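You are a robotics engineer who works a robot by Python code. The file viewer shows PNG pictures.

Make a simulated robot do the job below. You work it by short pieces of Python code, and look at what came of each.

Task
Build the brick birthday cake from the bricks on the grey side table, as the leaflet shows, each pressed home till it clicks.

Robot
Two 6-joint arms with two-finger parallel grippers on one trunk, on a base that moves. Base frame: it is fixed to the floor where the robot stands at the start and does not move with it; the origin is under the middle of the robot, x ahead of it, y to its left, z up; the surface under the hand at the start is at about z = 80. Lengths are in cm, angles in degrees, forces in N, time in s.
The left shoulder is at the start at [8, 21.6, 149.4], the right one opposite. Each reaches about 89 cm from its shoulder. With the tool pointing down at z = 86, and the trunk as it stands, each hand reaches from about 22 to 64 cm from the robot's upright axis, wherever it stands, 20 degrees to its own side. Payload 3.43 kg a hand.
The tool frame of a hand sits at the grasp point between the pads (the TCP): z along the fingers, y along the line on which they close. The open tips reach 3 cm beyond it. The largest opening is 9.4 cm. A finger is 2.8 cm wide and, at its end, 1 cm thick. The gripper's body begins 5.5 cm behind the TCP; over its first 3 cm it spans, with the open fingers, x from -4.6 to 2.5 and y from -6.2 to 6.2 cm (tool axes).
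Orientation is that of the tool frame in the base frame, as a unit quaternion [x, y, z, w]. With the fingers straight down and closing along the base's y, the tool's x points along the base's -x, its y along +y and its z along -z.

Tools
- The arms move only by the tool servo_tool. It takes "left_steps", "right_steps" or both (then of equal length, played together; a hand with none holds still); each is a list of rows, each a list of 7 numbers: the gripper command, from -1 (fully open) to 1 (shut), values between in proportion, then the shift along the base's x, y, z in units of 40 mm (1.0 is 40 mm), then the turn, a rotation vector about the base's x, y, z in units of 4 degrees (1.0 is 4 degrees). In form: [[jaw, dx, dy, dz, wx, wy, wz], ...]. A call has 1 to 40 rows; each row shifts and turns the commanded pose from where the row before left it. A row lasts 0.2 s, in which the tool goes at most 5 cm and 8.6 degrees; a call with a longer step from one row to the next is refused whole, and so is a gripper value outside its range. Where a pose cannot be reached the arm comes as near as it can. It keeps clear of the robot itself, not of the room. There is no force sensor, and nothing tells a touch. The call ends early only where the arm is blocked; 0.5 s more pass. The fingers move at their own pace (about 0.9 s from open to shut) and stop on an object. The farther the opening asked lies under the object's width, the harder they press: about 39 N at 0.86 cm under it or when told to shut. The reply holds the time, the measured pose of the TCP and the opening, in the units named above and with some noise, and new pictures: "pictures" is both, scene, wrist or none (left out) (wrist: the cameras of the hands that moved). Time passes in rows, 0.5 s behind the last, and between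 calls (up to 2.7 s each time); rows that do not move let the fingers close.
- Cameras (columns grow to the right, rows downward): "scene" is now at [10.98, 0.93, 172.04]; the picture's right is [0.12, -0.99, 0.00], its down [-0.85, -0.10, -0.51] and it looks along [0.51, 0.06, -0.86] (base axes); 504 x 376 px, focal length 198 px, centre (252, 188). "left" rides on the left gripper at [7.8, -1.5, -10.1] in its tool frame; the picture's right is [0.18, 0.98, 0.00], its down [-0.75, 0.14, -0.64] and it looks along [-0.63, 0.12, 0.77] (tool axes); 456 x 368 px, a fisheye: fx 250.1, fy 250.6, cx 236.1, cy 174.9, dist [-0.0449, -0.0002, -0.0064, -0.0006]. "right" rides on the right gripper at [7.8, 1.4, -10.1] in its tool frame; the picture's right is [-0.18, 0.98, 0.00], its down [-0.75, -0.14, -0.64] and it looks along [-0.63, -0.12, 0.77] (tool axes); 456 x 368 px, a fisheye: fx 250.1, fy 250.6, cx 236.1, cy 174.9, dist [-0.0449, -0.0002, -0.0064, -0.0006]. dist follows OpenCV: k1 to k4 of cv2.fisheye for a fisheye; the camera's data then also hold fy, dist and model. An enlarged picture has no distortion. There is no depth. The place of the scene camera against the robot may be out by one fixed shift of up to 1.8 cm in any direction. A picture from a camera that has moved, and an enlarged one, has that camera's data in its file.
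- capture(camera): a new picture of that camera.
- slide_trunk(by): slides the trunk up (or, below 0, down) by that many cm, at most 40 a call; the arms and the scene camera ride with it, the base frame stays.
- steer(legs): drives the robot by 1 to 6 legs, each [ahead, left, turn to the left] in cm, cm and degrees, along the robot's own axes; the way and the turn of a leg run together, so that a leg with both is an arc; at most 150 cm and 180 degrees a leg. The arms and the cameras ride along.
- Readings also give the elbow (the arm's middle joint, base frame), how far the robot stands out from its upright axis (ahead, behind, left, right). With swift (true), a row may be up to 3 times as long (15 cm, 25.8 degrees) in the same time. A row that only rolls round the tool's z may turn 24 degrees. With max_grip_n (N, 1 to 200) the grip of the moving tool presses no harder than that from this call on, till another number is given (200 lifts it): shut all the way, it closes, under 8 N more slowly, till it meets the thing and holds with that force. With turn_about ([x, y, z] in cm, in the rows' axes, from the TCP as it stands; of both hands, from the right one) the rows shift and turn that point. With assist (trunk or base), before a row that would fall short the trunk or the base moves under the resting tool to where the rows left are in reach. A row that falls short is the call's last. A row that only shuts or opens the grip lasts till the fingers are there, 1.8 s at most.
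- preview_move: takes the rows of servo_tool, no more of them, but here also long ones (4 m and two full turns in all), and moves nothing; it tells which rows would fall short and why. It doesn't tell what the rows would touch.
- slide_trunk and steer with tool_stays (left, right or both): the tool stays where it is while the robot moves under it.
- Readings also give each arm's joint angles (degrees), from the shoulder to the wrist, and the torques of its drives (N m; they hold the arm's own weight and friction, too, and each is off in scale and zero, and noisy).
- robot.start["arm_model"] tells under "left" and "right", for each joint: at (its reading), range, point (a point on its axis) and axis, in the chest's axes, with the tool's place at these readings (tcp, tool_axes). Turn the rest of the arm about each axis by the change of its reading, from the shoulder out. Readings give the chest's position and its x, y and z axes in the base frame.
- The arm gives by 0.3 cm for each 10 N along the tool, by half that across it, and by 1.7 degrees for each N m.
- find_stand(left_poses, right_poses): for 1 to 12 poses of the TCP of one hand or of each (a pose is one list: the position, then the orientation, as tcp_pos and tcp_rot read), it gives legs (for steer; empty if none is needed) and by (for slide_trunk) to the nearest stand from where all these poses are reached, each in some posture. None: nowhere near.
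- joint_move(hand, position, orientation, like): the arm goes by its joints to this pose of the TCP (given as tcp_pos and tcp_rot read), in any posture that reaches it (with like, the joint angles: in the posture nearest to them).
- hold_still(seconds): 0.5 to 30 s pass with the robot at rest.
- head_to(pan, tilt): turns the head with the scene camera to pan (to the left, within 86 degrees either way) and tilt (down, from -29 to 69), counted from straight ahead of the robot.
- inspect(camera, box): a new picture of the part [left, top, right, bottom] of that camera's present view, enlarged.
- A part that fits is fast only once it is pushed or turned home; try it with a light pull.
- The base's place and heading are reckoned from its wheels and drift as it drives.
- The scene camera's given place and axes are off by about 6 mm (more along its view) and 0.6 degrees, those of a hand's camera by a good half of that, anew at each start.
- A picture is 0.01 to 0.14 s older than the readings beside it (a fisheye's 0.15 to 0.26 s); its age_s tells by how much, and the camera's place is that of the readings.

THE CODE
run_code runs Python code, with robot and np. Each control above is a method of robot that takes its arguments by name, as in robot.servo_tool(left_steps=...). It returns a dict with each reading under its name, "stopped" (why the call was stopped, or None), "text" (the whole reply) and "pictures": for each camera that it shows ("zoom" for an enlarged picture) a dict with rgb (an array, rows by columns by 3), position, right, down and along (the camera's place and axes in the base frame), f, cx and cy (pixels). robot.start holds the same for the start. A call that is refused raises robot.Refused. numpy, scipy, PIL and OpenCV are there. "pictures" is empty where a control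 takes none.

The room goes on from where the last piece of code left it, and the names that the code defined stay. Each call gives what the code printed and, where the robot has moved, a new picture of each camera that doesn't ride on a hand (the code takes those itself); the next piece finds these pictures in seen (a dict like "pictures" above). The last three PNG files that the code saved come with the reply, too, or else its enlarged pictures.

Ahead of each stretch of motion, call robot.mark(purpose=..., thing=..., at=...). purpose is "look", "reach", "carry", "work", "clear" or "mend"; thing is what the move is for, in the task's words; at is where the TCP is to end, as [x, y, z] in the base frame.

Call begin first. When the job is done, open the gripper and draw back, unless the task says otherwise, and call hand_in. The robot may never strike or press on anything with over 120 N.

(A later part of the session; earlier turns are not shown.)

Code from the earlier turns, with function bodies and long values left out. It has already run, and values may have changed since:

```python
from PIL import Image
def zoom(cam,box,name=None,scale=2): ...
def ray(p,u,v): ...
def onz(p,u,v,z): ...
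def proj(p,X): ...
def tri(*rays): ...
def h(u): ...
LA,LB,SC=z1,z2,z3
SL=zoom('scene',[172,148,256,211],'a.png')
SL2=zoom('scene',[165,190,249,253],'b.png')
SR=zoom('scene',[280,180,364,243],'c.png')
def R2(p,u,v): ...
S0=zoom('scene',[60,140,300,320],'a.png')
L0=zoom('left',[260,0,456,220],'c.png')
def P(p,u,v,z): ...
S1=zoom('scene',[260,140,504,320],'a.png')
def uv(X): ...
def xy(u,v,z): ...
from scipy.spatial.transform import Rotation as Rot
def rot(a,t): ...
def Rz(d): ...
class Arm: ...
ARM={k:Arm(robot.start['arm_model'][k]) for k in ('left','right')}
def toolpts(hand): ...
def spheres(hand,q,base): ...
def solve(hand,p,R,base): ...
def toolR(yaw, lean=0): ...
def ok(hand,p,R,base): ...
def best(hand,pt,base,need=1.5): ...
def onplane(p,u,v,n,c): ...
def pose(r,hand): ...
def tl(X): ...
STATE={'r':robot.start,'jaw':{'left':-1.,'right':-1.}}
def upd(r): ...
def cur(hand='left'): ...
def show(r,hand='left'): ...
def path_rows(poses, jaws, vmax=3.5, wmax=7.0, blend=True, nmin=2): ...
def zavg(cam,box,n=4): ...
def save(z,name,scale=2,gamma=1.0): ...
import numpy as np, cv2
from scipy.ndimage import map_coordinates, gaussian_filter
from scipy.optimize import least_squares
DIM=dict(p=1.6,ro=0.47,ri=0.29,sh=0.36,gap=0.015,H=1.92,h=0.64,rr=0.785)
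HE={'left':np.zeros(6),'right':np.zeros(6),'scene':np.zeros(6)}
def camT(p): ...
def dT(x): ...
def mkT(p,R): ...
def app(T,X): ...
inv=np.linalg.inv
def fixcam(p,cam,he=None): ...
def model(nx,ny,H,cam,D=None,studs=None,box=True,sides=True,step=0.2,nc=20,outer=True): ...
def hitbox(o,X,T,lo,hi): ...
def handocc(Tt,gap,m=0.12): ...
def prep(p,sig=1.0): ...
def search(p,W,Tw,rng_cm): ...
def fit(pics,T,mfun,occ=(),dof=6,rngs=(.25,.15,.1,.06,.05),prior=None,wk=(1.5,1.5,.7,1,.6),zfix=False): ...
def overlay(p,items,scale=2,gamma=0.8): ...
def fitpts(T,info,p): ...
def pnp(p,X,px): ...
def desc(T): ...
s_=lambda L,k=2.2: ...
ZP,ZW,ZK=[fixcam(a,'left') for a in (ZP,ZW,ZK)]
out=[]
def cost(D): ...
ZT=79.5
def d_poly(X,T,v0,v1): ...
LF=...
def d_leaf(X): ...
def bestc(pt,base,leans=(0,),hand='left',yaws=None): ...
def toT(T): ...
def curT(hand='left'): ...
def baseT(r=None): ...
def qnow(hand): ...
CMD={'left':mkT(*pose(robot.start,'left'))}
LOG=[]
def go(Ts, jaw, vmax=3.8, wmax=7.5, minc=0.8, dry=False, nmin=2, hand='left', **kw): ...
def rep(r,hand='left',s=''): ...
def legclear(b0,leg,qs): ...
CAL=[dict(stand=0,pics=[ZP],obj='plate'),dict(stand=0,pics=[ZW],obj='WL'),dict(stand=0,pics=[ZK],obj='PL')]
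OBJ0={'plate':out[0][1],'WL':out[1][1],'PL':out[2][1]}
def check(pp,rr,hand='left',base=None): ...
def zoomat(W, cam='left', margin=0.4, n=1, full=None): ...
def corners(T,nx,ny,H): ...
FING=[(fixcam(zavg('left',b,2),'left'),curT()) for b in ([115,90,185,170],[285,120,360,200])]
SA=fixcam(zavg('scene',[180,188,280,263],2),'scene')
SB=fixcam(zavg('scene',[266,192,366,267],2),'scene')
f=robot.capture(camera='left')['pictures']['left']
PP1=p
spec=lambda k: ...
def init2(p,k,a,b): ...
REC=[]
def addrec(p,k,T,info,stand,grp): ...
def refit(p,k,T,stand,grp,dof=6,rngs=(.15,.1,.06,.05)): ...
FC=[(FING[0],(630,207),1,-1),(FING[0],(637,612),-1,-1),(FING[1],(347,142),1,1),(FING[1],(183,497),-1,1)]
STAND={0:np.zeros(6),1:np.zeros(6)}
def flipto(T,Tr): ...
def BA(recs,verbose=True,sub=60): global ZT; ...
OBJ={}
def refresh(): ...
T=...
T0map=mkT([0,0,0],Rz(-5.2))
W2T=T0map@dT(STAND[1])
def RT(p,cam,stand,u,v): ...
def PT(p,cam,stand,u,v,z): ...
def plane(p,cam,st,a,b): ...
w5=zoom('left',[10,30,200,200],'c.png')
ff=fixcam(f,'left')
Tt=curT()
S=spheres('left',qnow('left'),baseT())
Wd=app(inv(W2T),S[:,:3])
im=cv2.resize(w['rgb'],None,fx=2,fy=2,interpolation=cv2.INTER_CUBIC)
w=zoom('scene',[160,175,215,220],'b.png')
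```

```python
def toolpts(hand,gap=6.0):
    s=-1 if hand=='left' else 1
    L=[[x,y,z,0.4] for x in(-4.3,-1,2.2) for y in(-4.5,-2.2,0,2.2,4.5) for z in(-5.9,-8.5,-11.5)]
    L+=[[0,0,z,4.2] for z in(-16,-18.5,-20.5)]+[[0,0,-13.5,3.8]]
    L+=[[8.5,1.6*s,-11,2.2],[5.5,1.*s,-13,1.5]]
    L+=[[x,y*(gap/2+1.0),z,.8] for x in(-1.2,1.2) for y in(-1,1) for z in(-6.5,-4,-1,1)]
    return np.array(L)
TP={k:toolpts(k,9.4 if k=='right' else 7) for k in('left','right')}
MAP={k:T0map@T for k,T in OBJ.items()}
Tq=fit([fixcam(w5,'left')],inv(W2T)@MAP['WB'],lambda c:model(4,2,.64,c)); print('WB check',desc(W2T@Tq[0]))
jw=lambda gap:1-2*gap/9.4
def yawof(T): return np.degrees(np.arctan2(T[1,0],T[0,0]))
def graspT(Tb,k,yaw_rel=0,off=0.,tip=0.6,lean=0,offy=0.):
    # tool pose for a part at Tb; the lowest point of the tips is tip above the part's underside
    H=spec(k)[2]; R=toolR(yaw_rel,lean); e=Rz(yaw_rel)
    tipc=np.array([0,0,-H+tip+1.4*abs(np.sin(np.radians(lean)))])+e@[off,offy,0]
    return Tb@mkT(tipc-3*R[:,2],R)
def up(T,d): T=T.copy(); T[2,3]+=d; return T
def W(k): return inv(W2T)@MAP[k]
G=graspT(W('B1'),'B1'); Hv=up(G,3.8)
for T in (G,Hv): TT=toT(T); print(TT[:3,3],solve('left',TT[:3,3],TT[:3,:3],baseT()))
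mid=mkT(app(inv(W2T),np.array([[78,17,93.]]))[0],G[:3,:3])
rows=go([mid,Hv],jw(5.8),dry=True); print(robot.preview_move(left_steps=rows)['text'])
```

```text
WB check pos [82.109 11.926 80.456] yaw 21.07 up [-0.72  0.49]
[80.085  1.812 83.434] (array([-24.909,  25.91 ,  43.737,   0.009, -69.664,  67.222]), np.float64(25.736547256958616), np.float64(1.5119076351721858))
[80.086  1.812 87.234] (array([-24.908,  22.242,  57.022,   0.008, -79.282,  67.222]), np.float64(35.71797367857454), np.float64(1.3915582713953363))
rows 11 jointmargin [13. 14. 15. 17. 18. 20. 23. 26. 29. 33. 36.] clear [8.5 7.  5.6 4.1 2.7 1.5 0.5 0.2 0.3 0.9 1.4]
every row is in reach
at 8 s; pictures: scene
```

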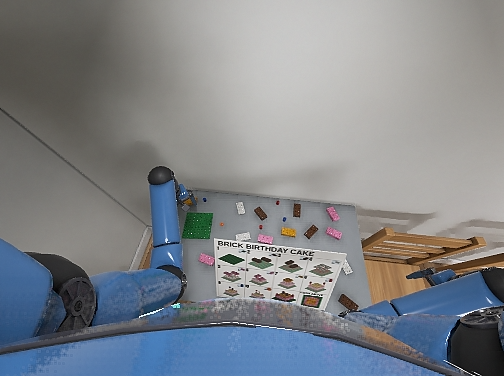

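```python
import time
def lerpT(A,B,t):
    R=A[:3,:3]@Rot.from_rotvec(t*Rot.from_matrix(A[:3,:3].T@B[:3,:3]).as_rotvec()).as_matrix(); return mkT(A[:3,3]+t*(B[:3,3]-A[:3,3]),R)
def solveT(Tt,base):
    q,jm,c=solve('left',Tt[:3,3],Tt[:3,:3],base)
    if q is None:
        B=Rz(base[2]); w=B.T@(Tt[:3,3]-20.5*Tt[:3,2]-[base[0],base[1],base[3]])-ARM['left'].sh
        return None,-10-5*(np.linalg.norm(w)-68.39),3.
    return q,jm,c
def plan(A,B,base=None,need=2.5,zmin=None,n=2,via=None):
    # world poses A -> B, n free waypoints; returns the list of world waypoints incl. B
    base=base or baseT(); A_,B_=toT(A),toT(B); ts=np.arange(1,n+1)/(n+1)
    zmin=min(A_[2,3],B_[2,3]) if zmin is None else zmin
    b0=[lerpT(A_,B_,t) for t in ts] if via is None else [toT(v) for v in via]
    ca,cb=solveT(A_,base)[2],solveT(B_,base)[2]
    def wps(x): 
        x=x.reshape(-1,5); return [A_]+[mkT(T[:3,3]+a[:3],Rot.from_rotvec(np.radians([a[3],a[4],0])).as_matrix()@T[:3,:3]) for T,a in zip(b0,x)]+[B_]
    def res(x):
        w=wps(x); r=[]; m=len(w)-1
        for i in range(m):
            for t in(.25,.5,.75,1):
                if i==m-1 and t==1: continue
                T=lerpT(w[i],w[i+1],t); q,jm,c=solveT(T,base); s=(i+t)/m
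                nd=min(need,ca+s*8,cb+(1-s)*8)
                r+=[4*max(0,nd-c),.7*max(0,6-jm)]
        for T in w[1:-1]: r.append(3*max(0,zmin-T[2,3]))
        xx=np.vstack([np.zeros(5),x.reshape(-1,5),np.zeros(5)])
        return np.r_[r,(np.diff(xx,axis=0)*[.15,.15,.15,.06,.06]).ravel()]
    s=least_squares(res,np.zeros(5*len(b0)),diff_step=None,x_scale=1.,max_nfev=25)
    return [inv(W2T)@T for T in wps(s.x)[1:]]
b=baseT(); b2=list(b); b2[3]+=1.3
for bb in (b,b2):
    for T in (G,Hv): print(bb[3],solveT(toT(T),bb))
t0=time.time(); wp=plan(CMD['left'],Hv,b2); print(time.time()-t0)
for T in wp: print(toT(T)[:3,3],toT(T)[:3,2])
rows,pp,rr=path_rows([(T[:3,3],T[:3,:3]) for T in [CMD['left']]+wp],[0]*4); print(check(pp,rr,base=b2).T)
```

```text
149.38983436244845 (array([-24.909,  25.91 ,  43.737,   0.009, -69.664,  67.222]), np.float64(25.736547256958616), np.float64(1.5119076351721858))
149.38983436244845 (array([-24.908,  22.242,  57.022,   0.008, -79.282,  67.222]), np.float64(35.71797367857454), np.float64(1.3915582713953363))
150.68983436244847 (array([-24.909,  28.016,  37.476,   0.009, -65.51 ,  67.221]), np.float64(19.475909052019595), np.float64(3.0425720880140323))
150.68983436244847 (array([-24.908,  23.22 ,  53.018,   0.008, -76.255,  67.222]), np.float64(35.017802895591956), np.float64(2.49137823915403))
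2.8899405002593994
[76.625 23.127 94.042] [-0.076  0.013 -0.997]
[79.856 11.847 91.345] [-0.13   0.031 -0.991]
[80.086  1.812 87.234] [-0. -0. -1.]
[[14.619 14.924 15.337 15.957 17.163 18.703 20.713 24.66  29.923 35.655 35.018]
 [ 8.81   7.267  5.747  4.337  3.161  2.503  2.725  2.719  2.563  2.455  2.491]]
at 8 s; pictures: none, as the robot has not moved
```

```python
robot.mark(purpose='reach',thing='brown brick',at=list(G[:3,3]))
r=upd(robot.slide_trunk(by=1.3)); print(r['chest position'],r['trunk travel left (down, up)'],r['stopped']); CMD['left']=curT()
r=go(wp,[jw(8),jw(6.6),jw(5.8)],pictures='wrist')
def look(k,Tg,name='a.png',dof=6,rngs=(.35,.25,.15,.1,.06,.05),occ=(),n=1,prior=None):
    p=zoomat(corners(Tg,*spec(k)),margin=.6,n=n); p['occ']=handocc(curT(),STATE['r']['left_finger_gap'])+list(occ)
    T,info=fit([p],Tg,lambda c:model(*spec(k),c),rngs=rngs,dof=dof,prior=prior)
    print(k,desc(T),'| shift',(T[:3,3]-Tg[:3,3]).round(2),'med %.3f inl %.2f n %d'%(info['med'],info['inl'],info['n']))
    if name: Image.fromarray(overlay(p,[(fitpts(T,info,p),(255,255,0))],2,.65)).save(name)
    return T,info,p
T,info,p=look('B1',W('B1')); addrec(p,'B1',T,info,1,'a3'); save(r['pictures']['left'],'b.png')
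```

```text
[29.06, 2.72, 150.64] [-83.9, 0.1] None
rows 11 minclear 2.3 t 12.3  tcp [79.54  8.81 87.3 ] err [-0.21  0.05 -0.03] [-0.01  0.03 -0.22] gap 6.21 q [-25.2  22.3  54.8  -0.1 -77.   67.3] chest z 150.64
B1 pos [79.739  8.768 81.778] yaw 47.45 up [-0.22  0.06] | shift [-0.02  0.   -0.07] med 0.005 inl 0.94 n 432
at 12 s; pictures: scene, a.png, b.png
```

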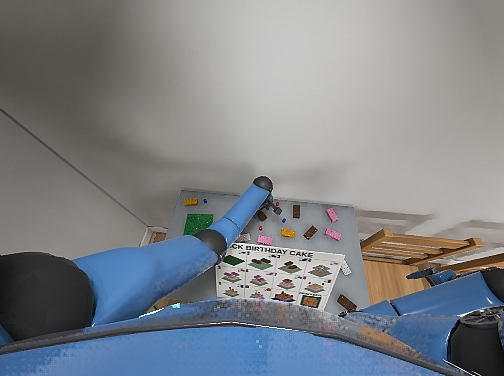

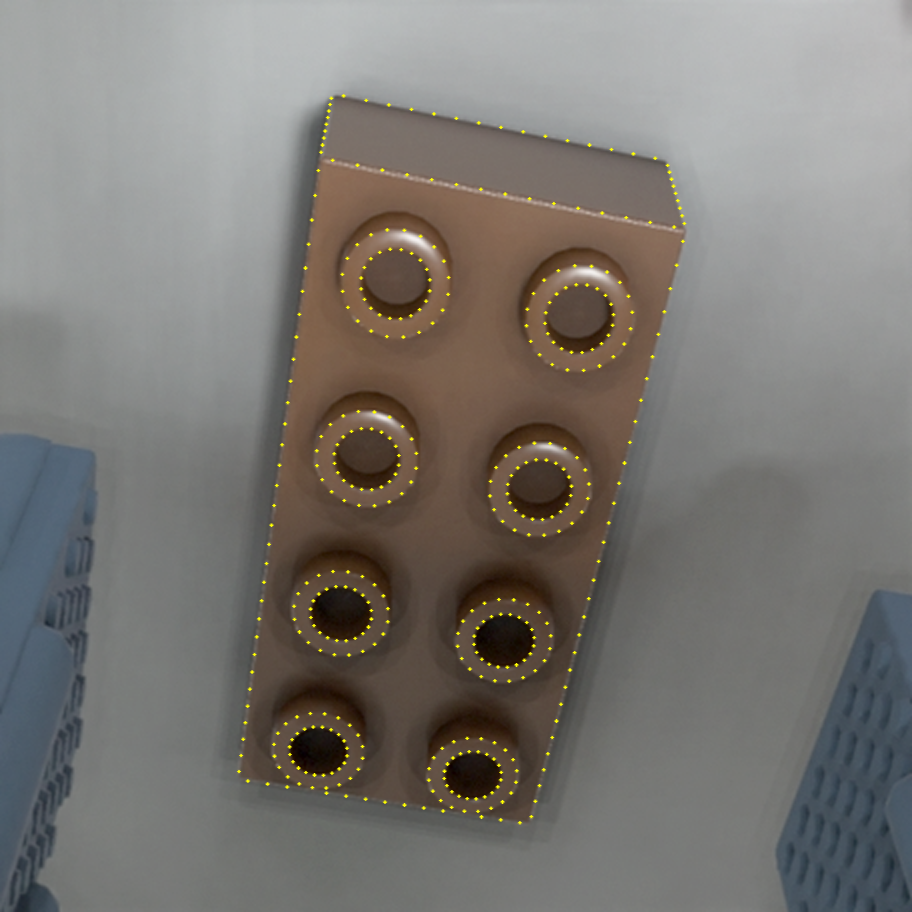

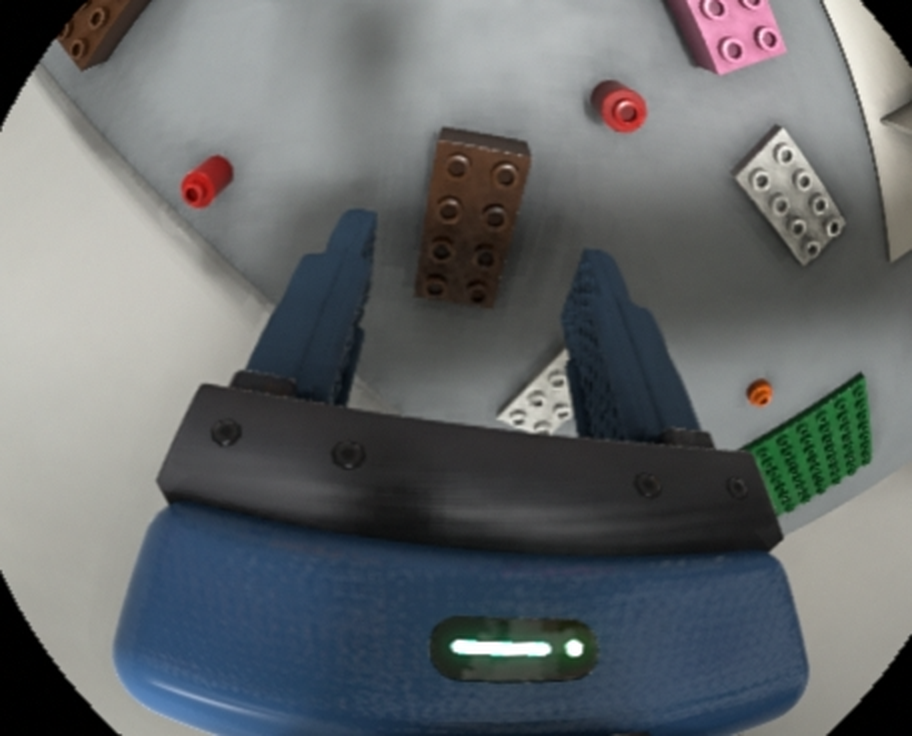

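```python
def sync(): CMD['left']=curT()
def flat(T):
    return mkT(T[:3,3],Rz(yawof(T)))
Tb=flat(T); G=graspT(Tb,'B1',tip=.62); sync()
r=go([G],jw(4.8),vmax=2.0)
def grip(v,n=1,**kw):
    r=upd(robot.servo_tool(left_steps=[[v,0,0,0,0,0,0]]*n,**kw)); STATE['jaw']['left']=v; rep(r,s='grip'); return r
r=grip(1.0)
T2,info,p=look('B1',Tb)
print('in tool',desc(inv(curT())@T2))
```

```text
rows 3 minclear 2.1 t 13.9  tcp [79.98  8.67 83.5 ] err [ 0.24 -0.1   0.02] [0.1  0.05 0.2 ] gap 4.8 q [-24.9  28.   37.7  -0.1 -65.8  67.6] chest z 150.64
grip t 14.4  tcp [80.    8.67 83.49] err [ 0.26 -0.1   0.01] [ 0.15 -0.06  0.2 ] gap 3.07 q [-24.9  28.2  37.4  -0.1 -65.6  67.6] chest z 150.64
B1 pos [79.775  8.637 81.793] yaw 47.93 up [-0.28 -0.08] | shift [ 0.04 -0.13  0.01] med 0.005 inl 0.97 n 375
in tool pos [0.181 0.143 1.697] yaw 179.71 up [0.09 0.21]
at 14 s; pictures: scene, a.png
```

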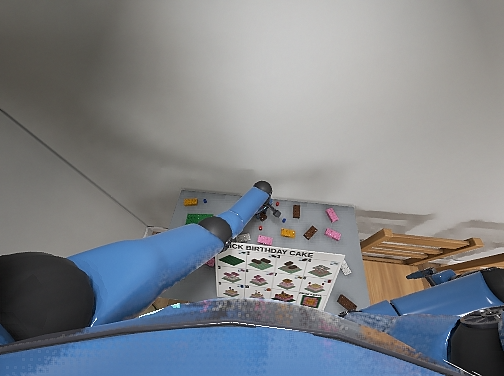

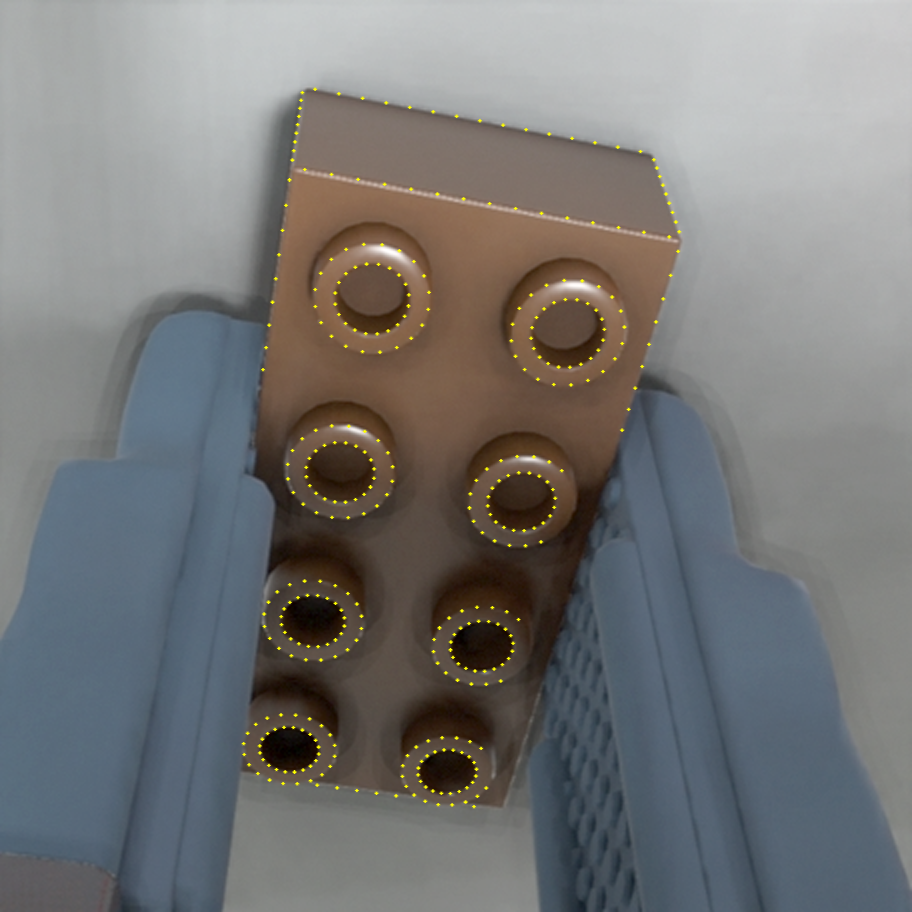

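```python
CMD['left'][:3,3]+=[.21,-.05,.03]; CMD['left'][:3,:3]=Rot.from_rotvec(np.radians([.01,-.03,.22])).as_matrix()@CMD['left'][:3,:3]
r=robot.capture(camera='left'); print(r.keys(),r['text'])
print(inv(curT())@camT(r['pictures']['left']))
print(inv(mkT(*pose(robot.start,'left')))@ZP['T0'])
print(inv(FING[0][1])@FING[0][0]['T0'])
print(np.array([robot.capture(camera='left')['pictures']['left']['position'] for i in range(4)]))
```

```text
dict_keys(['stopped', 'text', 'taken', 'pictures']) taken
[[  0.185  -0.754  -0.63    7.86 ]
 [  0.983   0.14    0.12   -1.388]
 [ -0.002  -0.642   0.767 -10.002]
 [  0.      0.      0.      1.   ]]
[[  0.186  -0.754  -0.631   7.927]
 [  0.983   0.143   0.119  -1.636]
 [  0.     -0.642   0.767 -10.11 ]
 [  0.      0.      0.      1.   ]]
[[  0.182  -0.755  -0.63    7.829]
 [  0.983   0.14    0.116  -1.485]
 [  0.001  -0.64    0.768 -10.038]
 [  0.      0.      0.      1.   ]]
[[75.72  1.9  93.47]
 [75.72  1.9  93.47]
 [75.72  1.9  93.47]
 [75.72  1.9  93.47]]
at 14 s; pictures: none, as the robot has not moved
```

```python
M=np.array([[.1836,.983,0],[-.7539,.141,-.6418],[-.6309,.1176,.7669]]).T; u_,_,vt=np.linalg.svd(M); CT=mkT([7.8,-1.46,-10.1],u_@vt)
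def toolof(p): return (p['T0'] if 'T0' in p else camT(p))@inv(CT)
FC=[((pp_,toolof(pp_)),a,sx,sy) for (pp_,_),a,sx,sy in FC]
PH1=p
print('hover',toolof(REC[-1]['p'])[:3,3],LOG[-3][1][:3,3]); print('grasp',toolof(p)[:3,3],CMD['left'][:3,3],np.degrees(Rot.from_matrix(toolof(p)[:3,:3]@CMD['left'][:3,:3].T).as_rotvec()))
print('first',toolof(ZP)[:3,3],toolof(CAL[3]['pics'][0])[:3,3],LOG[0][1][:3,3]-np.array(robot.start['left_tcp_pos'])+toolof(ZP)[:3,3])
BA(REC,verbose=True)
p=fixcam(PH1,'left'); T2,info=fit([p],T2,lambda c:model(4,2,1.92,c)); print('in tool',desc(inv(toolof(p))@T2),desc(T2))
```

```text
hover [79.469  8.747 87.309] [79.755  8.764 87.328]
grasp [79.883  8.687 83.391] [79.949  8.718 83.508] [0.189 0.065 0.034]
first [ 52.17   35.708 106.22 ] [43.897 33.835 96.483] [43.87  33.838 96.51 ]
left [-0.056  0.105 -0.005] [-0.419 -0.062 -0.306] sd [0.03  0.035 0.106] [0.05  0.079 0.073]
scene [-0.237  0.904  2.451] [0.401 0.197 0.392]
ZT 79.68600319503362 0.10035993033118323 finger [1.35  4.726]
{1: array([-0.13 , -0.256, -0.039, -0.017,  0.016,  0.374])}
[('WB', 's1', 0.023), ('B1', 's1', 0.022), ('WH', 's1', 0.045), ('PH', 's1', 0.029), ('B2', 's1', 0.03), ('OH', 's1', 0.025), ('B4', 's1', 0.024), ('PA', 's1', 0.036), ('PB', 's1', 0.027), ('rH', 's1', 0.013), ('rB', 's1', 0.025), ('bH', 's1', 0.012), ('bL', 's1', 0.015), ('fH', 's1', 0.018), ('plate', 's1', 0.056), ('plate', 'a0', 0.008), ('WL', 'a0', 0.005), ('PL', 'a0', 0.006), ('plate', 'a1', 0.013), ('PL', 'a1', 0.004), ('WL', 'a1', 0.007), ('plate', 'a2', 0.011), ('PL', 's0', 0.013), ('WL', 's0', 0.031), ('WR', 's0', 0.039), ('B3', 's0', 0.017), ('PA', 's0', 0.079), ('B2', 's0', 0.092), ('WB', 's0', 0.081), ('B1', 'a3', 0.006)]
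in tool pos [0.12  0.005 1.744] yaw 179.78 up [0.13 0.3 ] pos [79.797  8.608 81.646] yaw 47.92 up [-0.27 -0.09]
at 14 s; pictures: none, as the robot has not moved
```

```python
W2T=T0map@dT(STAND[1]); MAP={k:T0map@T for k,T in OBJ.items()}
SLOT={}
for nm,zt,k in (('brown',1.92,'B'),('pink',4.48,'P')):
    SLOT[nm+'_far']=(3.2,-1.6,90,zt,k);SLOT[nm+'_near']=(-3.2,1.6,90,zt,k);SLOT[nm+'_right']=(-1.6,-3.2,0,zt,k);SLOT[nm+'_left']=(1.6,3.2,0,zt,k)
SLOT.update(white_far=(3.2,1.6,90,2.56,'W'),white_near=(-3.2,-1.6,90,2.56,'W'),white_right=(1.6,-3.2,0,2.56,'W'),white_left=(-1.6,3.2,0,2.56,'W'),
 orange_far=(1.6,0,90,6.4,'O'),orange_near=(-1.6,0,90,6.4,'O'),red_near=(-4,4,0,6.4,'r'),red_far=(4,-4,0,6.4,'r'),
 blue_left=(.8,2.4,0,8.32,'b'),blue_right=(-.8,-2.4,0,8.32,'b'),flame_left=(.8,2.4,0,8.96,'f'),flame_right=(-.8,-2.4,0,8.96,'f'))
def slotT(s,turn=0): x,y,a,z,k=SLOT[s]; return mkT([x,y,z],Rz(a+turn))
BUILT=[]
def boxof(T,k,m=0.06,top=.42):
    nx,ny,H=spec(k); return (T,[-nx*.8-m,-ny*.8-m,-H-m],[nx*.8+m,ny*.8+m,top])
def asm(cam,built=None,plate=True):
    built=BUILT if built is None else built
    items=[(np.eye(4),'plate')]+[(slotT(s),SLOT[s][4]) for s in built]; O=[]
    for i,(T,k) in enumerate(items):
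        if i==0 and not plate: continue
        X,Tn,kd=model(*spec(k),app(inv(T),cam[None])[0],nc=16,step=.25); X=app(T,X);Tn=Tn@T[:3,:3].T; v=np.ones(len(X),bool)
        for j,(T2,k2) in enumerate(items):
            if j!=i and j>0:
                b=boxof(T2,k2,m=.05,top=.42 if T2[2,3]>T[2,3]+.1 else .03); v&=~hitbox(cam,X,*b)
                if abs(T2[2,3]-T[2,3])<.1: v&=~((kd<3)&hitbox(cam,X,*boxof(T2,k2,m=-.25,top=.42)))
        if i>0: v&=kd!=2
        O.append((X[v],Tn[v],kd[v]))
    return tuple(np.concatenate(a) for a in zip(*O))
HELD=dict(k='B1',T=inv(toolof(p))@T2)
def placeT(slot,turn=0,dz=0.,Tp=None): return up((W('plate') if Tp is None else Tp)@slotT(slot,turn),dz)@inv(HELD['T'])
Pl=placeT('brown_far',dz=.4+1.3); print(desc(toT(Pl)),solveT(toT(Pl),baseT()))
L=up(CMD['left'],3.8); wp=plan(L,Pl,zmin=89)
robot.mark(purpose='carry',thing='brown brick',at=list(placeT('brown_far')[:3,3]))
r=go([L]+wp,1.0,pictures='wrist'); save(r['pictures']['left'],'c.png')
def survey(slot,names=('a.png','b.png'),rng0=.3,heldfit=True,Tp=None,plate=True,dofh=6):
    f=robot.capture(camera='left')['pictures']['left']; Tt=toolof(f); gap=STATE['r']['left_finger_gap']; k=HELD['k']
    Th=Tt@HELD['T']; Tp=W('plate') if Tp is None else Tp
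    p1=zoomat(corners(Th,*spec(k)),margin=.5,full=f); p1['occ']=handocc(Tt,gap)
    if heldfit:
        Th2,i1=fit([p1],Th,lambda c:model(*spec(k),c),rngs=(.15,.1,.06,.05),dof=dofh); print('held in tool',desc(inv(Tt)@Th2),'med %.3f inl %.2f'%(i1['med'],i1['inl'])); Th=Th2; HELD['T']=inv(Tt)@Th
    zt=max([0]+[SLOT[s][3] for s in BUILT])
    p2=zoomat(np.vstack([corners(Tp,8,8,.64),corners(up(Tp,zt),6,6,0)]),margin=.3,full=f)
    for p_ in (p1,p2): p_['occ']=handocc(Tt,gap)+[boxof(Th,k,m=.1)]
    Tp2,i2=fit([p1,p2],Tp,lambda c:asm(c,plate=plate),rngs=(rng0,.2,.12,.07,.05)); print('plate',desc(Tp2),'shift',(Tp2[:3,3]-Tp[:3,3]).round(2),'med %.3f inl %.2f n %d'%(i2['med'],i2['inl'],i2['n']))
    S=Tp2@slotT(slot); S=S@mkT([0,0,0],Rz(flipto(S,Th))); rel=inv(S)@Th
    print('held vs slot',desc(rel),'bottom',app(rel,np.array([[0,0,-spec(k)[2]]]))[0]+[0,0,spec(k)[2]])
    if names:
        Image.fromarray(overlay(p1,([(fitpts(Th,i1,p1),(255,255,0))] if heldfit else [])+[(fitpts(Tp2,i2,p1),(255,0,0))],2,.65)).save(names[0])
        Image.fromarray(overlay(p2,[(fitpts(Tp2,i2,p2),(255,0,0))],2,.65)).save(names[1])
    return dict(Tt=Tt,Th=Th,Tp=Tp2,S=S,rel=rel,p1=p1,p2=p2,i2=i2)
sv=survey('brown_far'); print('track',sv['Tt'][:3,3]-CMD['left'][:3,3])
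```

```text
pos [74.349 29.548 85.69 ] yaw -85.63 up [-0.29 -0.15] (array([ 11.766,   6.194,  74.462,   0.088, -80.987,  82.378]), np.float64(34.012621053031964), np.float64(6.0170232347894705))
rows 10 minclear 2.5 t 16.9  tcp [71.94 36.06 85.64] err [ 0.23  0.13 -0.12] [ 0.07 -0.18  0.05] gap 3.07 q [ 11.7   6.4  74.1   0.1 -80.6  82.5] chest z 150.64
held in tool pos [0.116 0.006 1.754] yaw 179.75 up [0.11 0.26] med 0.006 inl 0.98
plate pos [68.261 36.91  80.26 ] yaw 9.60 up [-0.35 -0.43] shift [-0.03  0.05 -0.14] med 0.008 inl 0.88 n 1196
held vs slot pos [ 0.002 -0.231  1.674] yaw -0.16 up [ 0.34 -0.3 ] bottom [-0.01  -0.221  1.674]
track [ 0.173  0.07  -0.138]
at 17 s; pictures: scene, c.png, a.png, b.png
```

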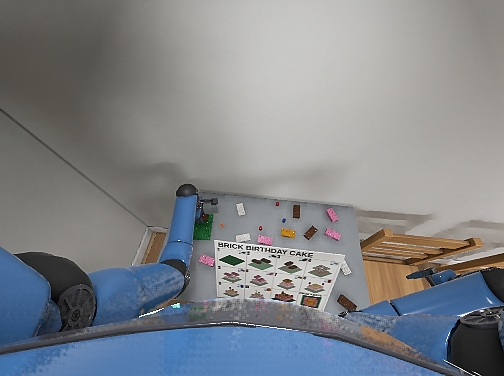

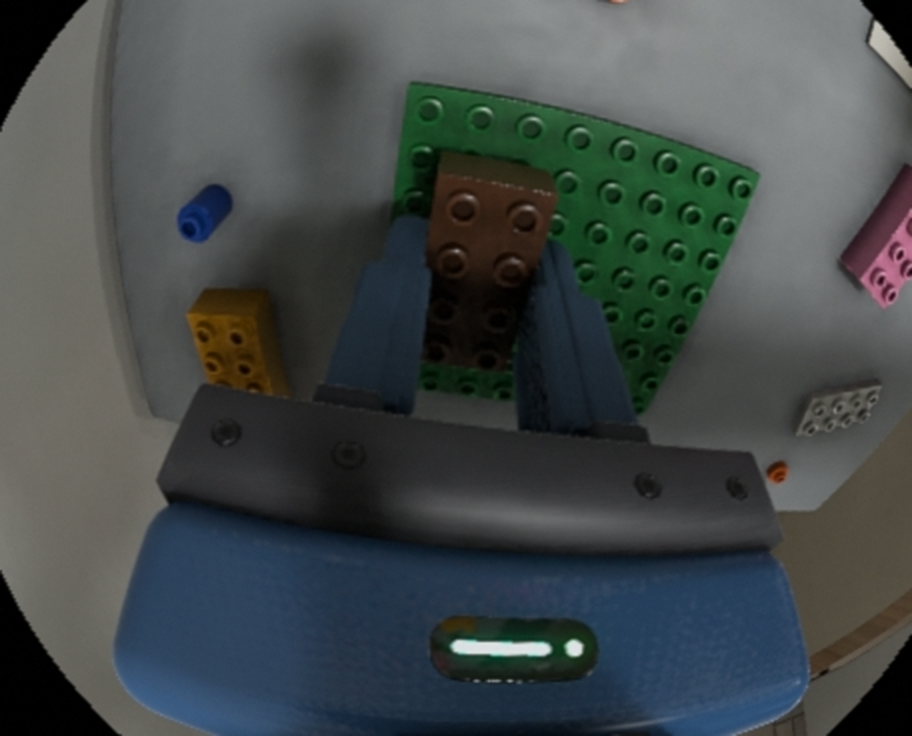

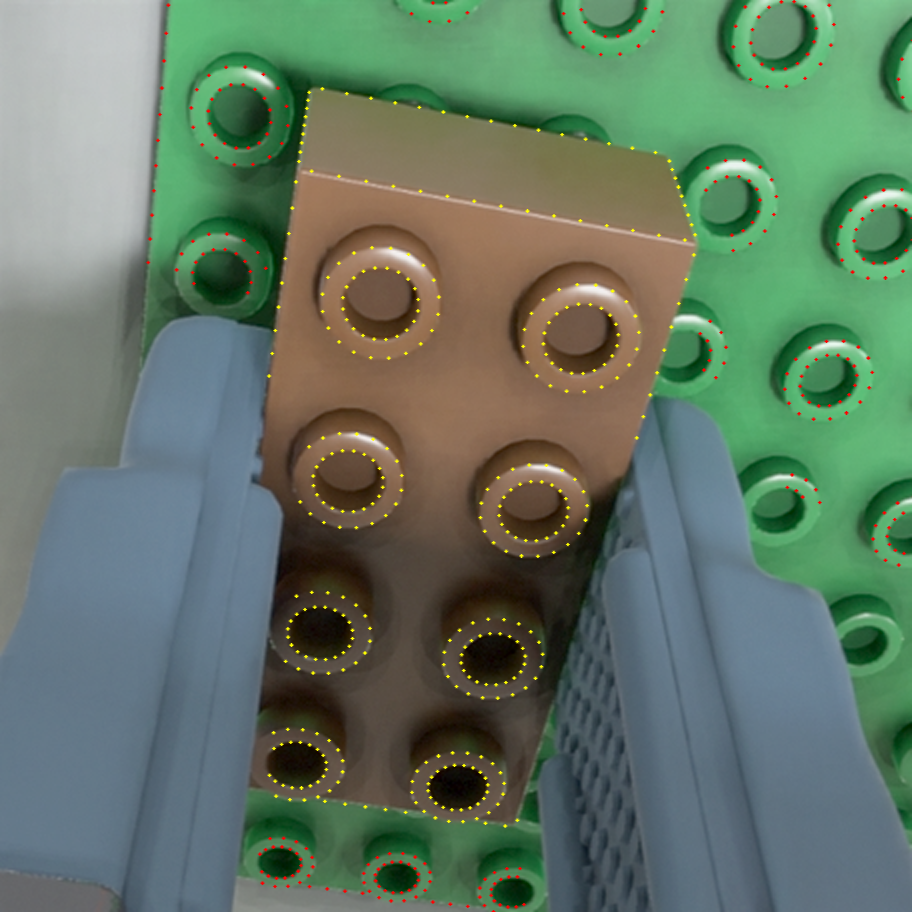

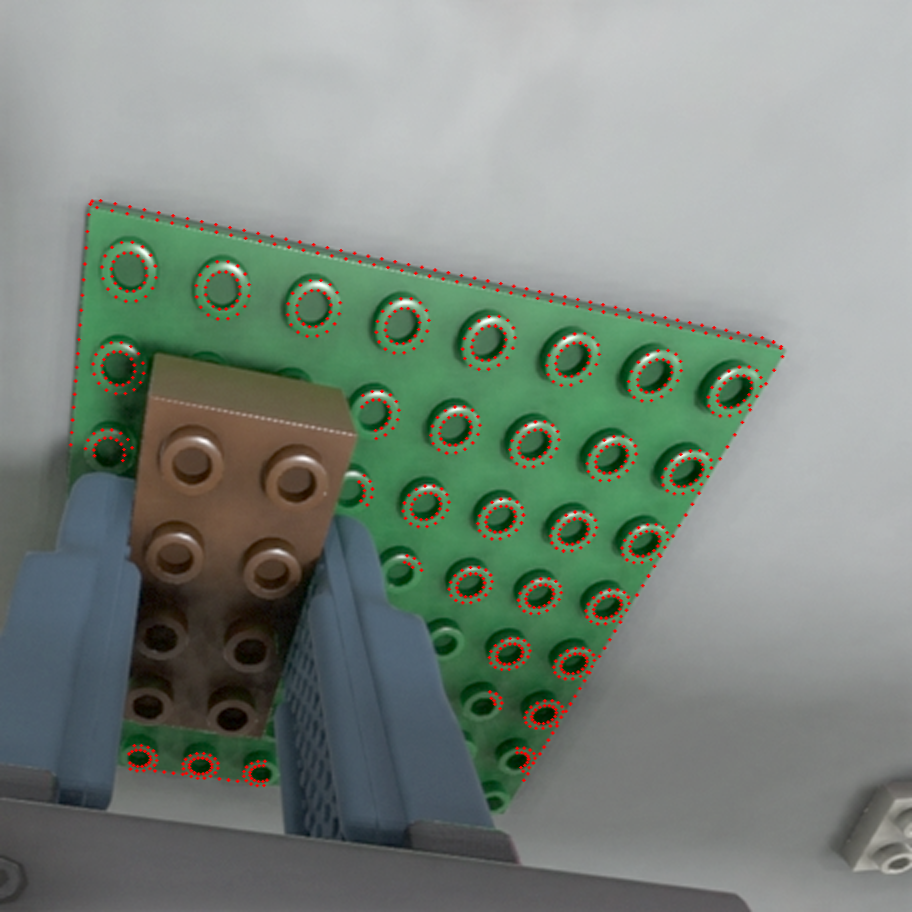

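```python
def cst(info,T): 
    e=np.concatenate([(((proj(p,app(T,X))-m)*n).sum(1)/sc)[w>0] for p,X,m,n,w,sc,kd in info['obs']]); return np.mean(np.log1p((e/.008)**2))
p1=dict(sv['p1']); p1['occ']=handocc(sv['Tt'],3.07)
D0=dict(DIM)
for k,vals in [('sh',[.38,.4,.42,.44,.46]),('ro',[.44,.45,.46,.47]),('ri',[.28,.29,.3,.31]),('gap',[.01,.02,.03,.04])]:
    o=[]
    for v in vals:
        DIM[k]=v
        Ta,ia=fit([p1],sv['Th'],lambda c:model(4,2,1.92,c),rngs=(.06,.05)); Tb_,ib=fit([sv['p1'],sv['p2']],sv['Tp'],asm,rngs=(.06,.05))
        o.append((cst(ia,Ta),cst(ib,Tb_))); print(k,v,np.array(o[-1]),(inv(Tb_@slotT('brown_far'))@Ta)[:3,3],np.degrees(Tb_[:2,2]))
    DIM[k]=vals[int(np.argmin(np.sum(o,1)))]
print(DIM)
```

```text
sh 0.38 [0.547 1.077] [-0.004 -0.235  1.679] [-0.396 -0.448]
sh 0.4 [0.577 1.023] [ 0.002 -0.231  1.675] [-0.345 -0.428]
sh 0.42 [0.639 1.004] [ 0.006 -0.226  1.671] [-0.252 -0.416]
sh 0.44 [0.69  1.019] [ 0.009 -0.223  1.669] [-0.185 -0.453]
sh 0.46 [0.731 1.067] [ 0.011 -0.222  1.669] [-0.153 -0.515]
ro 0.44 [1.029 1.224] [ 0.    -0.228  1.681] [-0.325 -0.406]
ro 0.45 [0.732 1.06 ] [ 0.001 -0.23   1.678] [-0.336 -0.42 ]
ro 0.46 [0.504 1.019] [ 0.003 -0.232  1.672] [-0.348 -0.438]
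ro 0.47 [0.654 1.181] [ 0.006 -0.232  1.668] [-0.341 -0.466]
ri 0.28 [0.79  1.186] [-0.001 -0.235  1.671] [-0.356 -0.438]
ri 0.29 [0.522 1.003] [ 0.002 -0.231  1.666] [-0.356 -0.431]
ri 0.3 [0.588 1.102] [ 0.002 -0.233  1.682] [-0.329 -0.436]
ri 0.31 [0.928 1.376] [-0.003 -0.236  1.704] [-0.29 -0.44]
gap 0.01 [0.554 1.123] [ 0.023 -0.225  1.638] [-0.257 -0.444]
gap 0.02 [0.508 1.032] [ 0.009 -0.23   1.659] [-0.323 -0.442]
gap 0.03 [0.54  0.988] [-0.005 -0.231  1.676] [-0.356 -0.418]
gap 0.04 [0.612 1.052] [-0.022 -0.23   1.697] [-0.337 -0.389]
{'p': 1.6, 'ro': 0.46, 'ri': 0.29, 'sh': 0.4, 'gap': 0.03, 'H': 1.92, 'h': 0.64, 'rr': 0.785}
at 17 s; pictures: none, as the robot has not moved
```

```python
DIM.update(gap=.025,ri=.293,ro=.46,sh=.4)
def setplate(Tp,slot=None):
    # keep the plate level, pinned at the slot
    F=flat(Tp)
    if slot: F[:3,3]+=(Tp@slotT(slot))[:3,3]-(F@slotT(slot))[:3,3]
    MAP['plate']=W2T@F
def aim(sv,dz):
    S=flat(sv['S']); Tt_goal=up(S,dz)@inv(HELD['T']); Tt=sv['Tt']
    C=CMD['left'].copy(); C[:3,3]+=Tt_goal[:3,3]-Tt[:3,3]; C[:3,:3]=Tt_goal[:3,:3]@Tt[:3,:3].T@C[:3,:3]; return C
setplate(sv['Tp'],'brown_far')
r=go([aim(sv,.55)],1.0,vmax=1.0)
sv=survey('brown_far',rng0=.15); print('track',sv['Tt'][:3,3]-CMD['left'][:3,3],r['left_joint torques'])
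```

```text
rows 3 minclear 5.9 t 18.0  tcp [71.54 36.   84.65] err [0.05 0.1  0.02] [ 0.11 -0.29 -0.11] gap 3.07 q [ 11.7   6.5  72.1   0.1 -78.7  82.4] chest z 150.64
held in tool pos [0.117 0.007 1.755] yaw 179.75 up [0.08 0.16] med 0.004 inl 0.99
plate pos [68.287 36.849 80.413] yaw 9.60 up [ 0.92 -1.48] shift [ 0.04 -0.05  0.14] med 0.028 inl 0.45 n 897
held vs slot pos [0.154 0.264 0.707] yaw -0.18 up [1.63 0.71] bottom [0.1   0.24  0.708]
track [-0.036  0.065  0.084] [0.09, 10.24, 0.1, 6.4, 0.01, 0.07, -0.06]
at 18 s; pictures: scene, a.png, b.png
```

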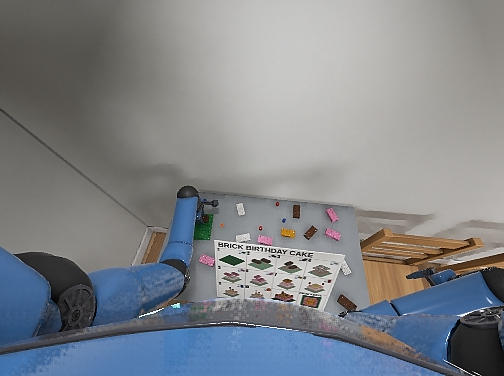

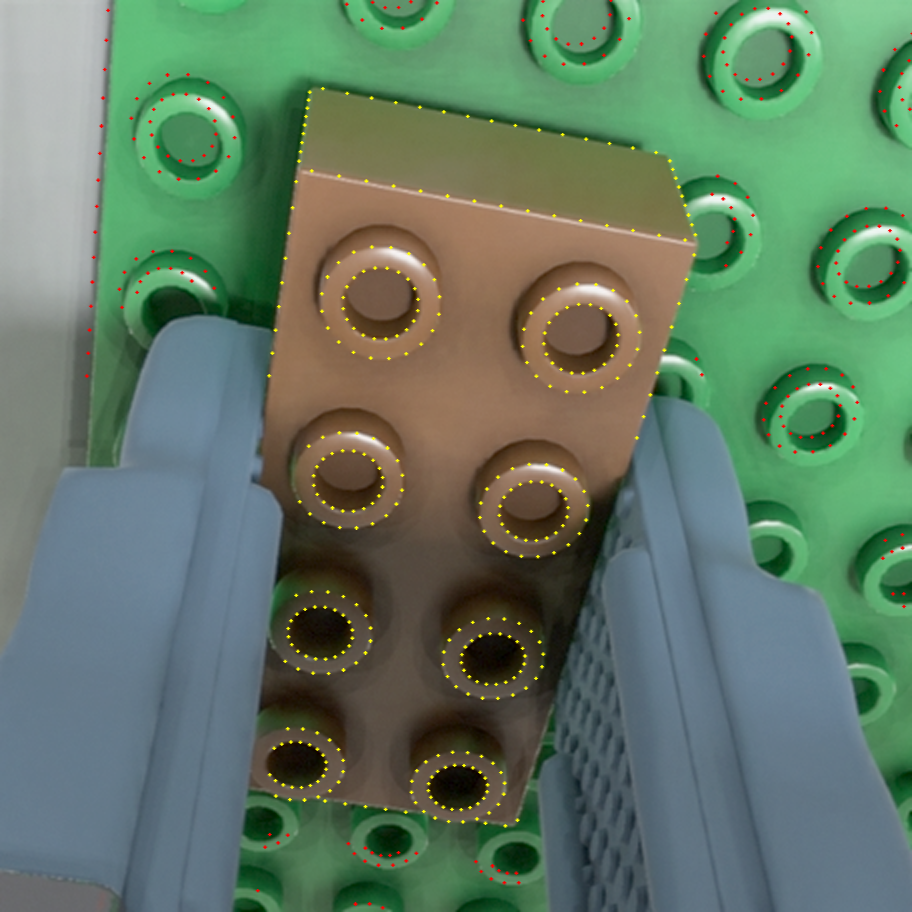

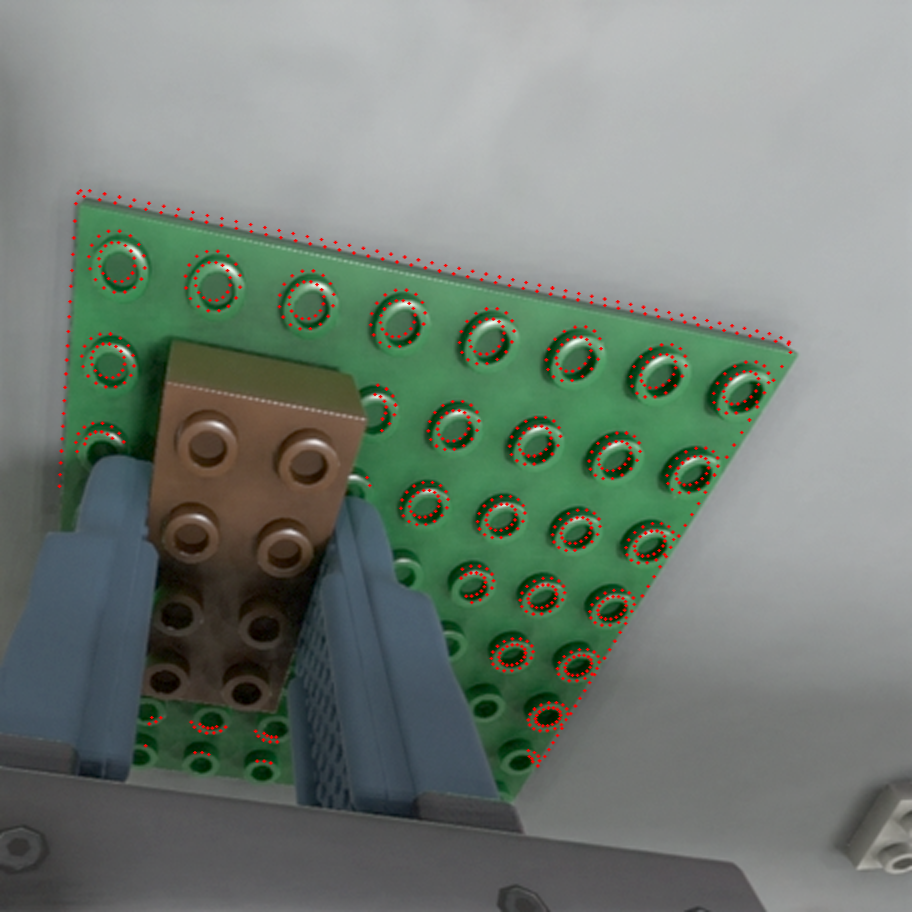

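```python
def tensor(p,sig):
    key='G%.1f'%sig
    if key not in p:
        im=(p['rgb']/255.)**.7; gx=np.stack([gaussian_filter(im[...,c],sig,order=(0,1)) for c in range(3)]); gy=np.stack([gaussian_filter(im[...,c],sig,order=(1,0)) for c in range(3)])
        p[key]=np.stack([(gx*gx).sum(0),(gx*gy).sum(0),(gy*gy).sum(0)]).astype(np.float32)*sig**2
    return p[key]
def coarse(pics,T,mfun,rxy=.5,rz=.3,step=.07,yaws=(0,)):
    best=(-1,None)
    g=np.arange(-rxy,rxy+1e-6,step); g-=g.mean(); gz=np.arange(-rz,rz+1e-6,step*1.5); gz-=gz.mean()
    D=np.array(np.meshgrid(g,g,gz)).reshape(3,-1).T
    for yw in yaws:
        T1=T@mkT([0,0,0],Rz(yw)); sc=np.zeros(len(D)); n_=0
        for p in pics:
            X,Tn,kd=mfun(app(inv(T1),p['position'][None])[0]); Wd=app(T1,X); v=np.ones(len(X),bool)
            for o in p.get('occ',[]): v&=~hitbox(p['position'],Wd,*o)
            a=proj(p,Wd); Hh,Ww=p['rgb'].shape[:2]; v&=(a[:,0]>0)&(a[:,0]<Ww)&(a[:,1]>0)&(a[:,1]<Hh)
            i=np.where(v)[0]
            if len(i)<5: continue
            i=i[np.linspace(0,len(i)-1,min(len(i),450)).astype(int)]; Wd=Wd[i]; t=proj(p,Wd+.01*Tn[i]@T1[:3,:3].T)-a[i]; t/=np.linalg.norm(t,axis=1)[:,None]; nx,ny=-t[:,1],t[:,0]
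            s=p['f']/np.mean((Wd-p['position'])@p['along']); Gt=tensor(p,round(max(1.,s*step*.5),1))
            q=proj(p,(Wd[None]+D[:,None]).reshape(-1,3)).reshape(len(D),-1,2); ix=np.clip(q[...,0].round().astype(int),0,Ww-1); iy=np.clip(q[...,1].round().astype(int),0,Hh-1)
            e=np.sqrt(np.maximum(Gt[0][iy,ix]*nx*nx+2*Gt[1][iy,ix]*nx*ny+Gt[2][iy,ix]*ny*ny,0)); sc+=np.tanh(e/.04).sum(1); n_+=len(i)
        sc/=max(n_,1); j=np.argmax(sc)
        if sc[j]>best[0]: T2=T1.copy(); T2[:3,3]+=D[j]; best=(sc[j],T2)
    return best[1]
def rfit(pics,T,mfun,rxy=.5,rz=.3,yaws=(0,),dof=6,prior=None):
    T=coarse(pics,T,mfun,rxy,rz,yaws=yaws); return fit(pics,T,mfun,rngs=(.09,.07,.06,.05),dof=dof,prior=prior)
def look(k,Tg,name='a.png',dof=6,rxy=.6,occ=(),n=1,yaws=(-1.5,0,1.5)):
    p=zoomat(corners(Tg,*spec(k)),margin=.8,n=n); p['occ']=handocc(toolof(p),STATE['r']['left_finger_gap'])+list(occ)
    T,info=rfit([p],Tg,lambda c:model(*spec(k),c),rxy=rxy,dof=dof,yaws=yaws if spec(k)[0]>1 else (0,))
    print(k,desc(T),'| shift',(T[:3,3]-Tg[:3,3]).round(2),'med %.3f inl %.2f n %d'%(info['med'],info['inl'],info['n']))
    if name: Image.fromarray(overlay(p,[(fitpts(T,info,p),(255,255,0))],2,.65)).save(name)
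    return T,info,p
def survey(slot,names=('a.png','b.png'),rxy=.5,heldfit=True,Tp=None,plate=True,dofh=6,yaws=(0,),rh=.15):
    f=robot.capture(camera='left')['pictures']['left']; Tt=toolof(f); gap=STATE['r']['left_finger_gap']; k=HELD['k']
    Th=Tt@HELD['T']; Tp=W('plate') if Tp is None else Tp
    p1=zoomat(corners(Th,*spec(k)),margin=.5 if spec(k)[0]>1 else 1.5,full=f); p1['occ']=handocc(Tt,gap)
    if heldfit:
        Th2,i1=rfit([p1],Th,lambda c:model(*spec(k),c),rxy=rh,rz=rh,dof=dofh); print('held in tool',desc(inv(Tt)@Th2),'med %.3f inl %.2f'%(i1['med'],i1['inl'])); Th=Th2; HELD['T']=inv(Tt)@Th
    zt=max([0]+[SLOT[s][3] for s in BUILT])
    p2=zoomat(np.vstack([corners(Tp,8,8,.64),corners(up(Tp,zt),6,6,0)]),margin=.3,full=f)
    for p_ in (p1,p2): p_['occ']=handocc(Tt,gap)+[boxof(Th,k,m=.1)]
    Tp2,i2=rfit([p1,p2],Tp,lambda c:asm(c,plate=plate),rxy=rxy,yaws=yaws); print('plate',desc(Tp2),'shift',(Tp2[:3,3]-Tp[:3,3]).round(2),'med %.3f inl %.2f n %d'%(i2['med'],i2['inl'],i2['n']))
    S=Tp2@slotT(slot); S=S@mkT([0,0,0],Rz(flipto(S,Th))); rel=inv(S)@Th
    print('HELD vs slot',desc(rel),'| track',(Tt[:3,3]-CMD['left'][:3,3]).round(2))
    if names:
        Image.fromarray(overlay(p1,([(fitpts(Th,i1,p1),(255,255,0))] if heldfit else [])+[(fitpts(Tp2,i2,p1),(255,0,0))],2,.65)).save(names[0])
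        if len(names)>1: Image.fromarray(overlay(p2,[(fitpts(Tp2,i2,p2),(255,0,0))],2,.65)).save(names[1])
    return dict(Tt=Tt,Th=Th,Tp=Tp2,S=S,rel=rel,p1=p1,p2=p2,i2=i2,ok=i2['inl']>.7)
t0=time.time(); sv=survey('brown_far'); print(time.time()-t0)
```

```text
held in tool pos [0.117 0.007 1.755] yaw 179.75 up [0.08 0.16] med 0.004 inl 0.99
plate pos [68.208 36.911 80.45 ] yaw 9.45 up [-0.19 -0.06] shift [-0.04  0.02  0.18] med 0.008 inl 0.88 n 1072
HELD vs slot pos [0.016 0.153 0.585] yaw -0.02 up [ 0.05 -0.16] | track [-0.04  0.06  0.08]
5.120014667510986
at 18 s; pictures: a.png, b.png
```

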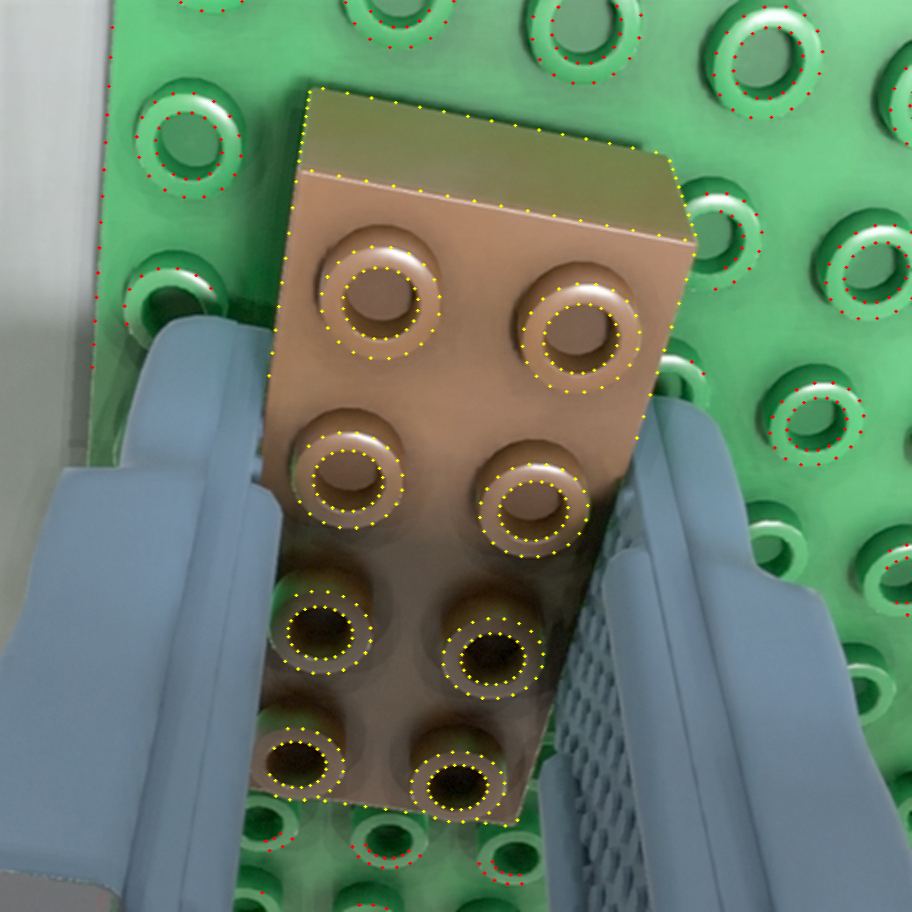

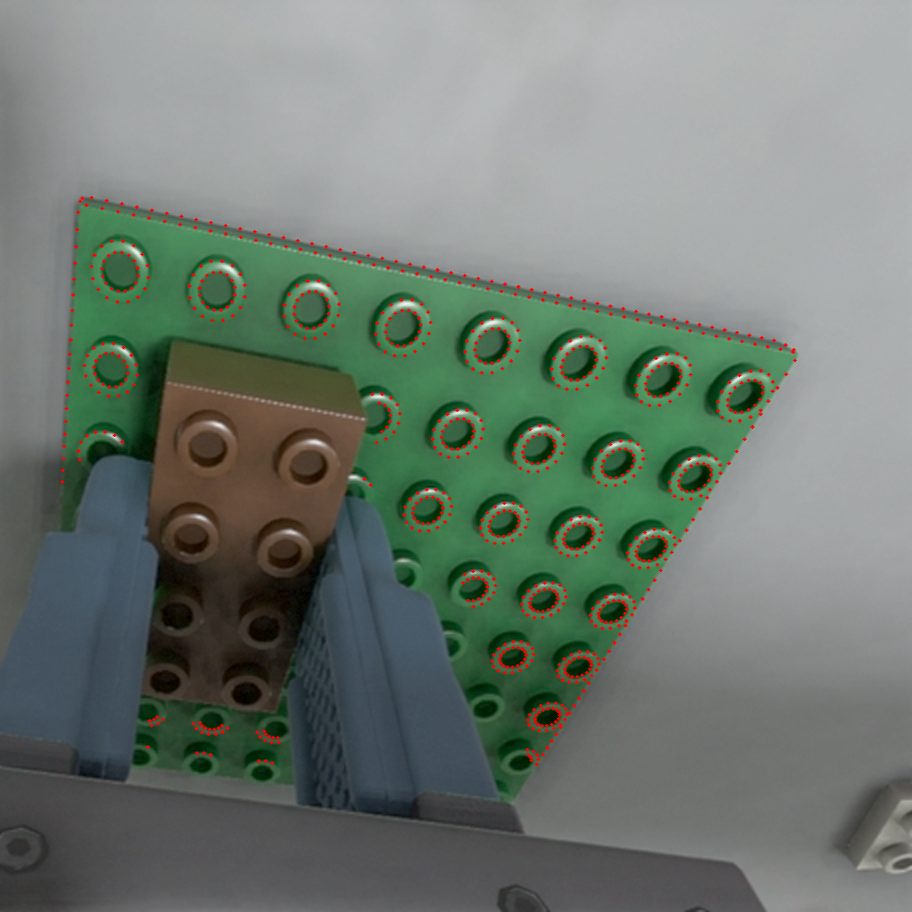

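```python
setplate(sv['Tp'],'brown_far')
r=go([aim(sv,.46)],1.0,vmax=1.0)
sv=survey('brown_far',names=('a.png',),rxy=.3); print(r['left_joint torques'])
```

```text
rows 2 minclear 5.9 t 18.8  tcp [71.68 35.98 84.51] err [ 0.03  0.07 -0.  ] [-0.03  0.22 -0.2 ] gap 3.07 q [ 11.7   7.1  71.1   0.  -78.8  82.5] chest z 150.64
held in tool pos [0.115 0.007 1.759] yaw 179.75 up [0.12 0.19] med 0.004 inl 0.99
plate pos [68.237 36.868 80.388] yaw 9.53 up [-0.11 -0.1 ] shift [ 0.04 -0.04 -0.07] med 0.008 inl 0.88 n 1082
HELD vs slot pos [0.028 0.019 0.443] yaw -0.03 up [ 0.04 -0.57] | track [-0.01  0.05  0.  ]
[0.16, 10.44, -0.12, 5.52, 0.04, 0.06, -0.01]
at 19 s; pictures: scene, a.png
```

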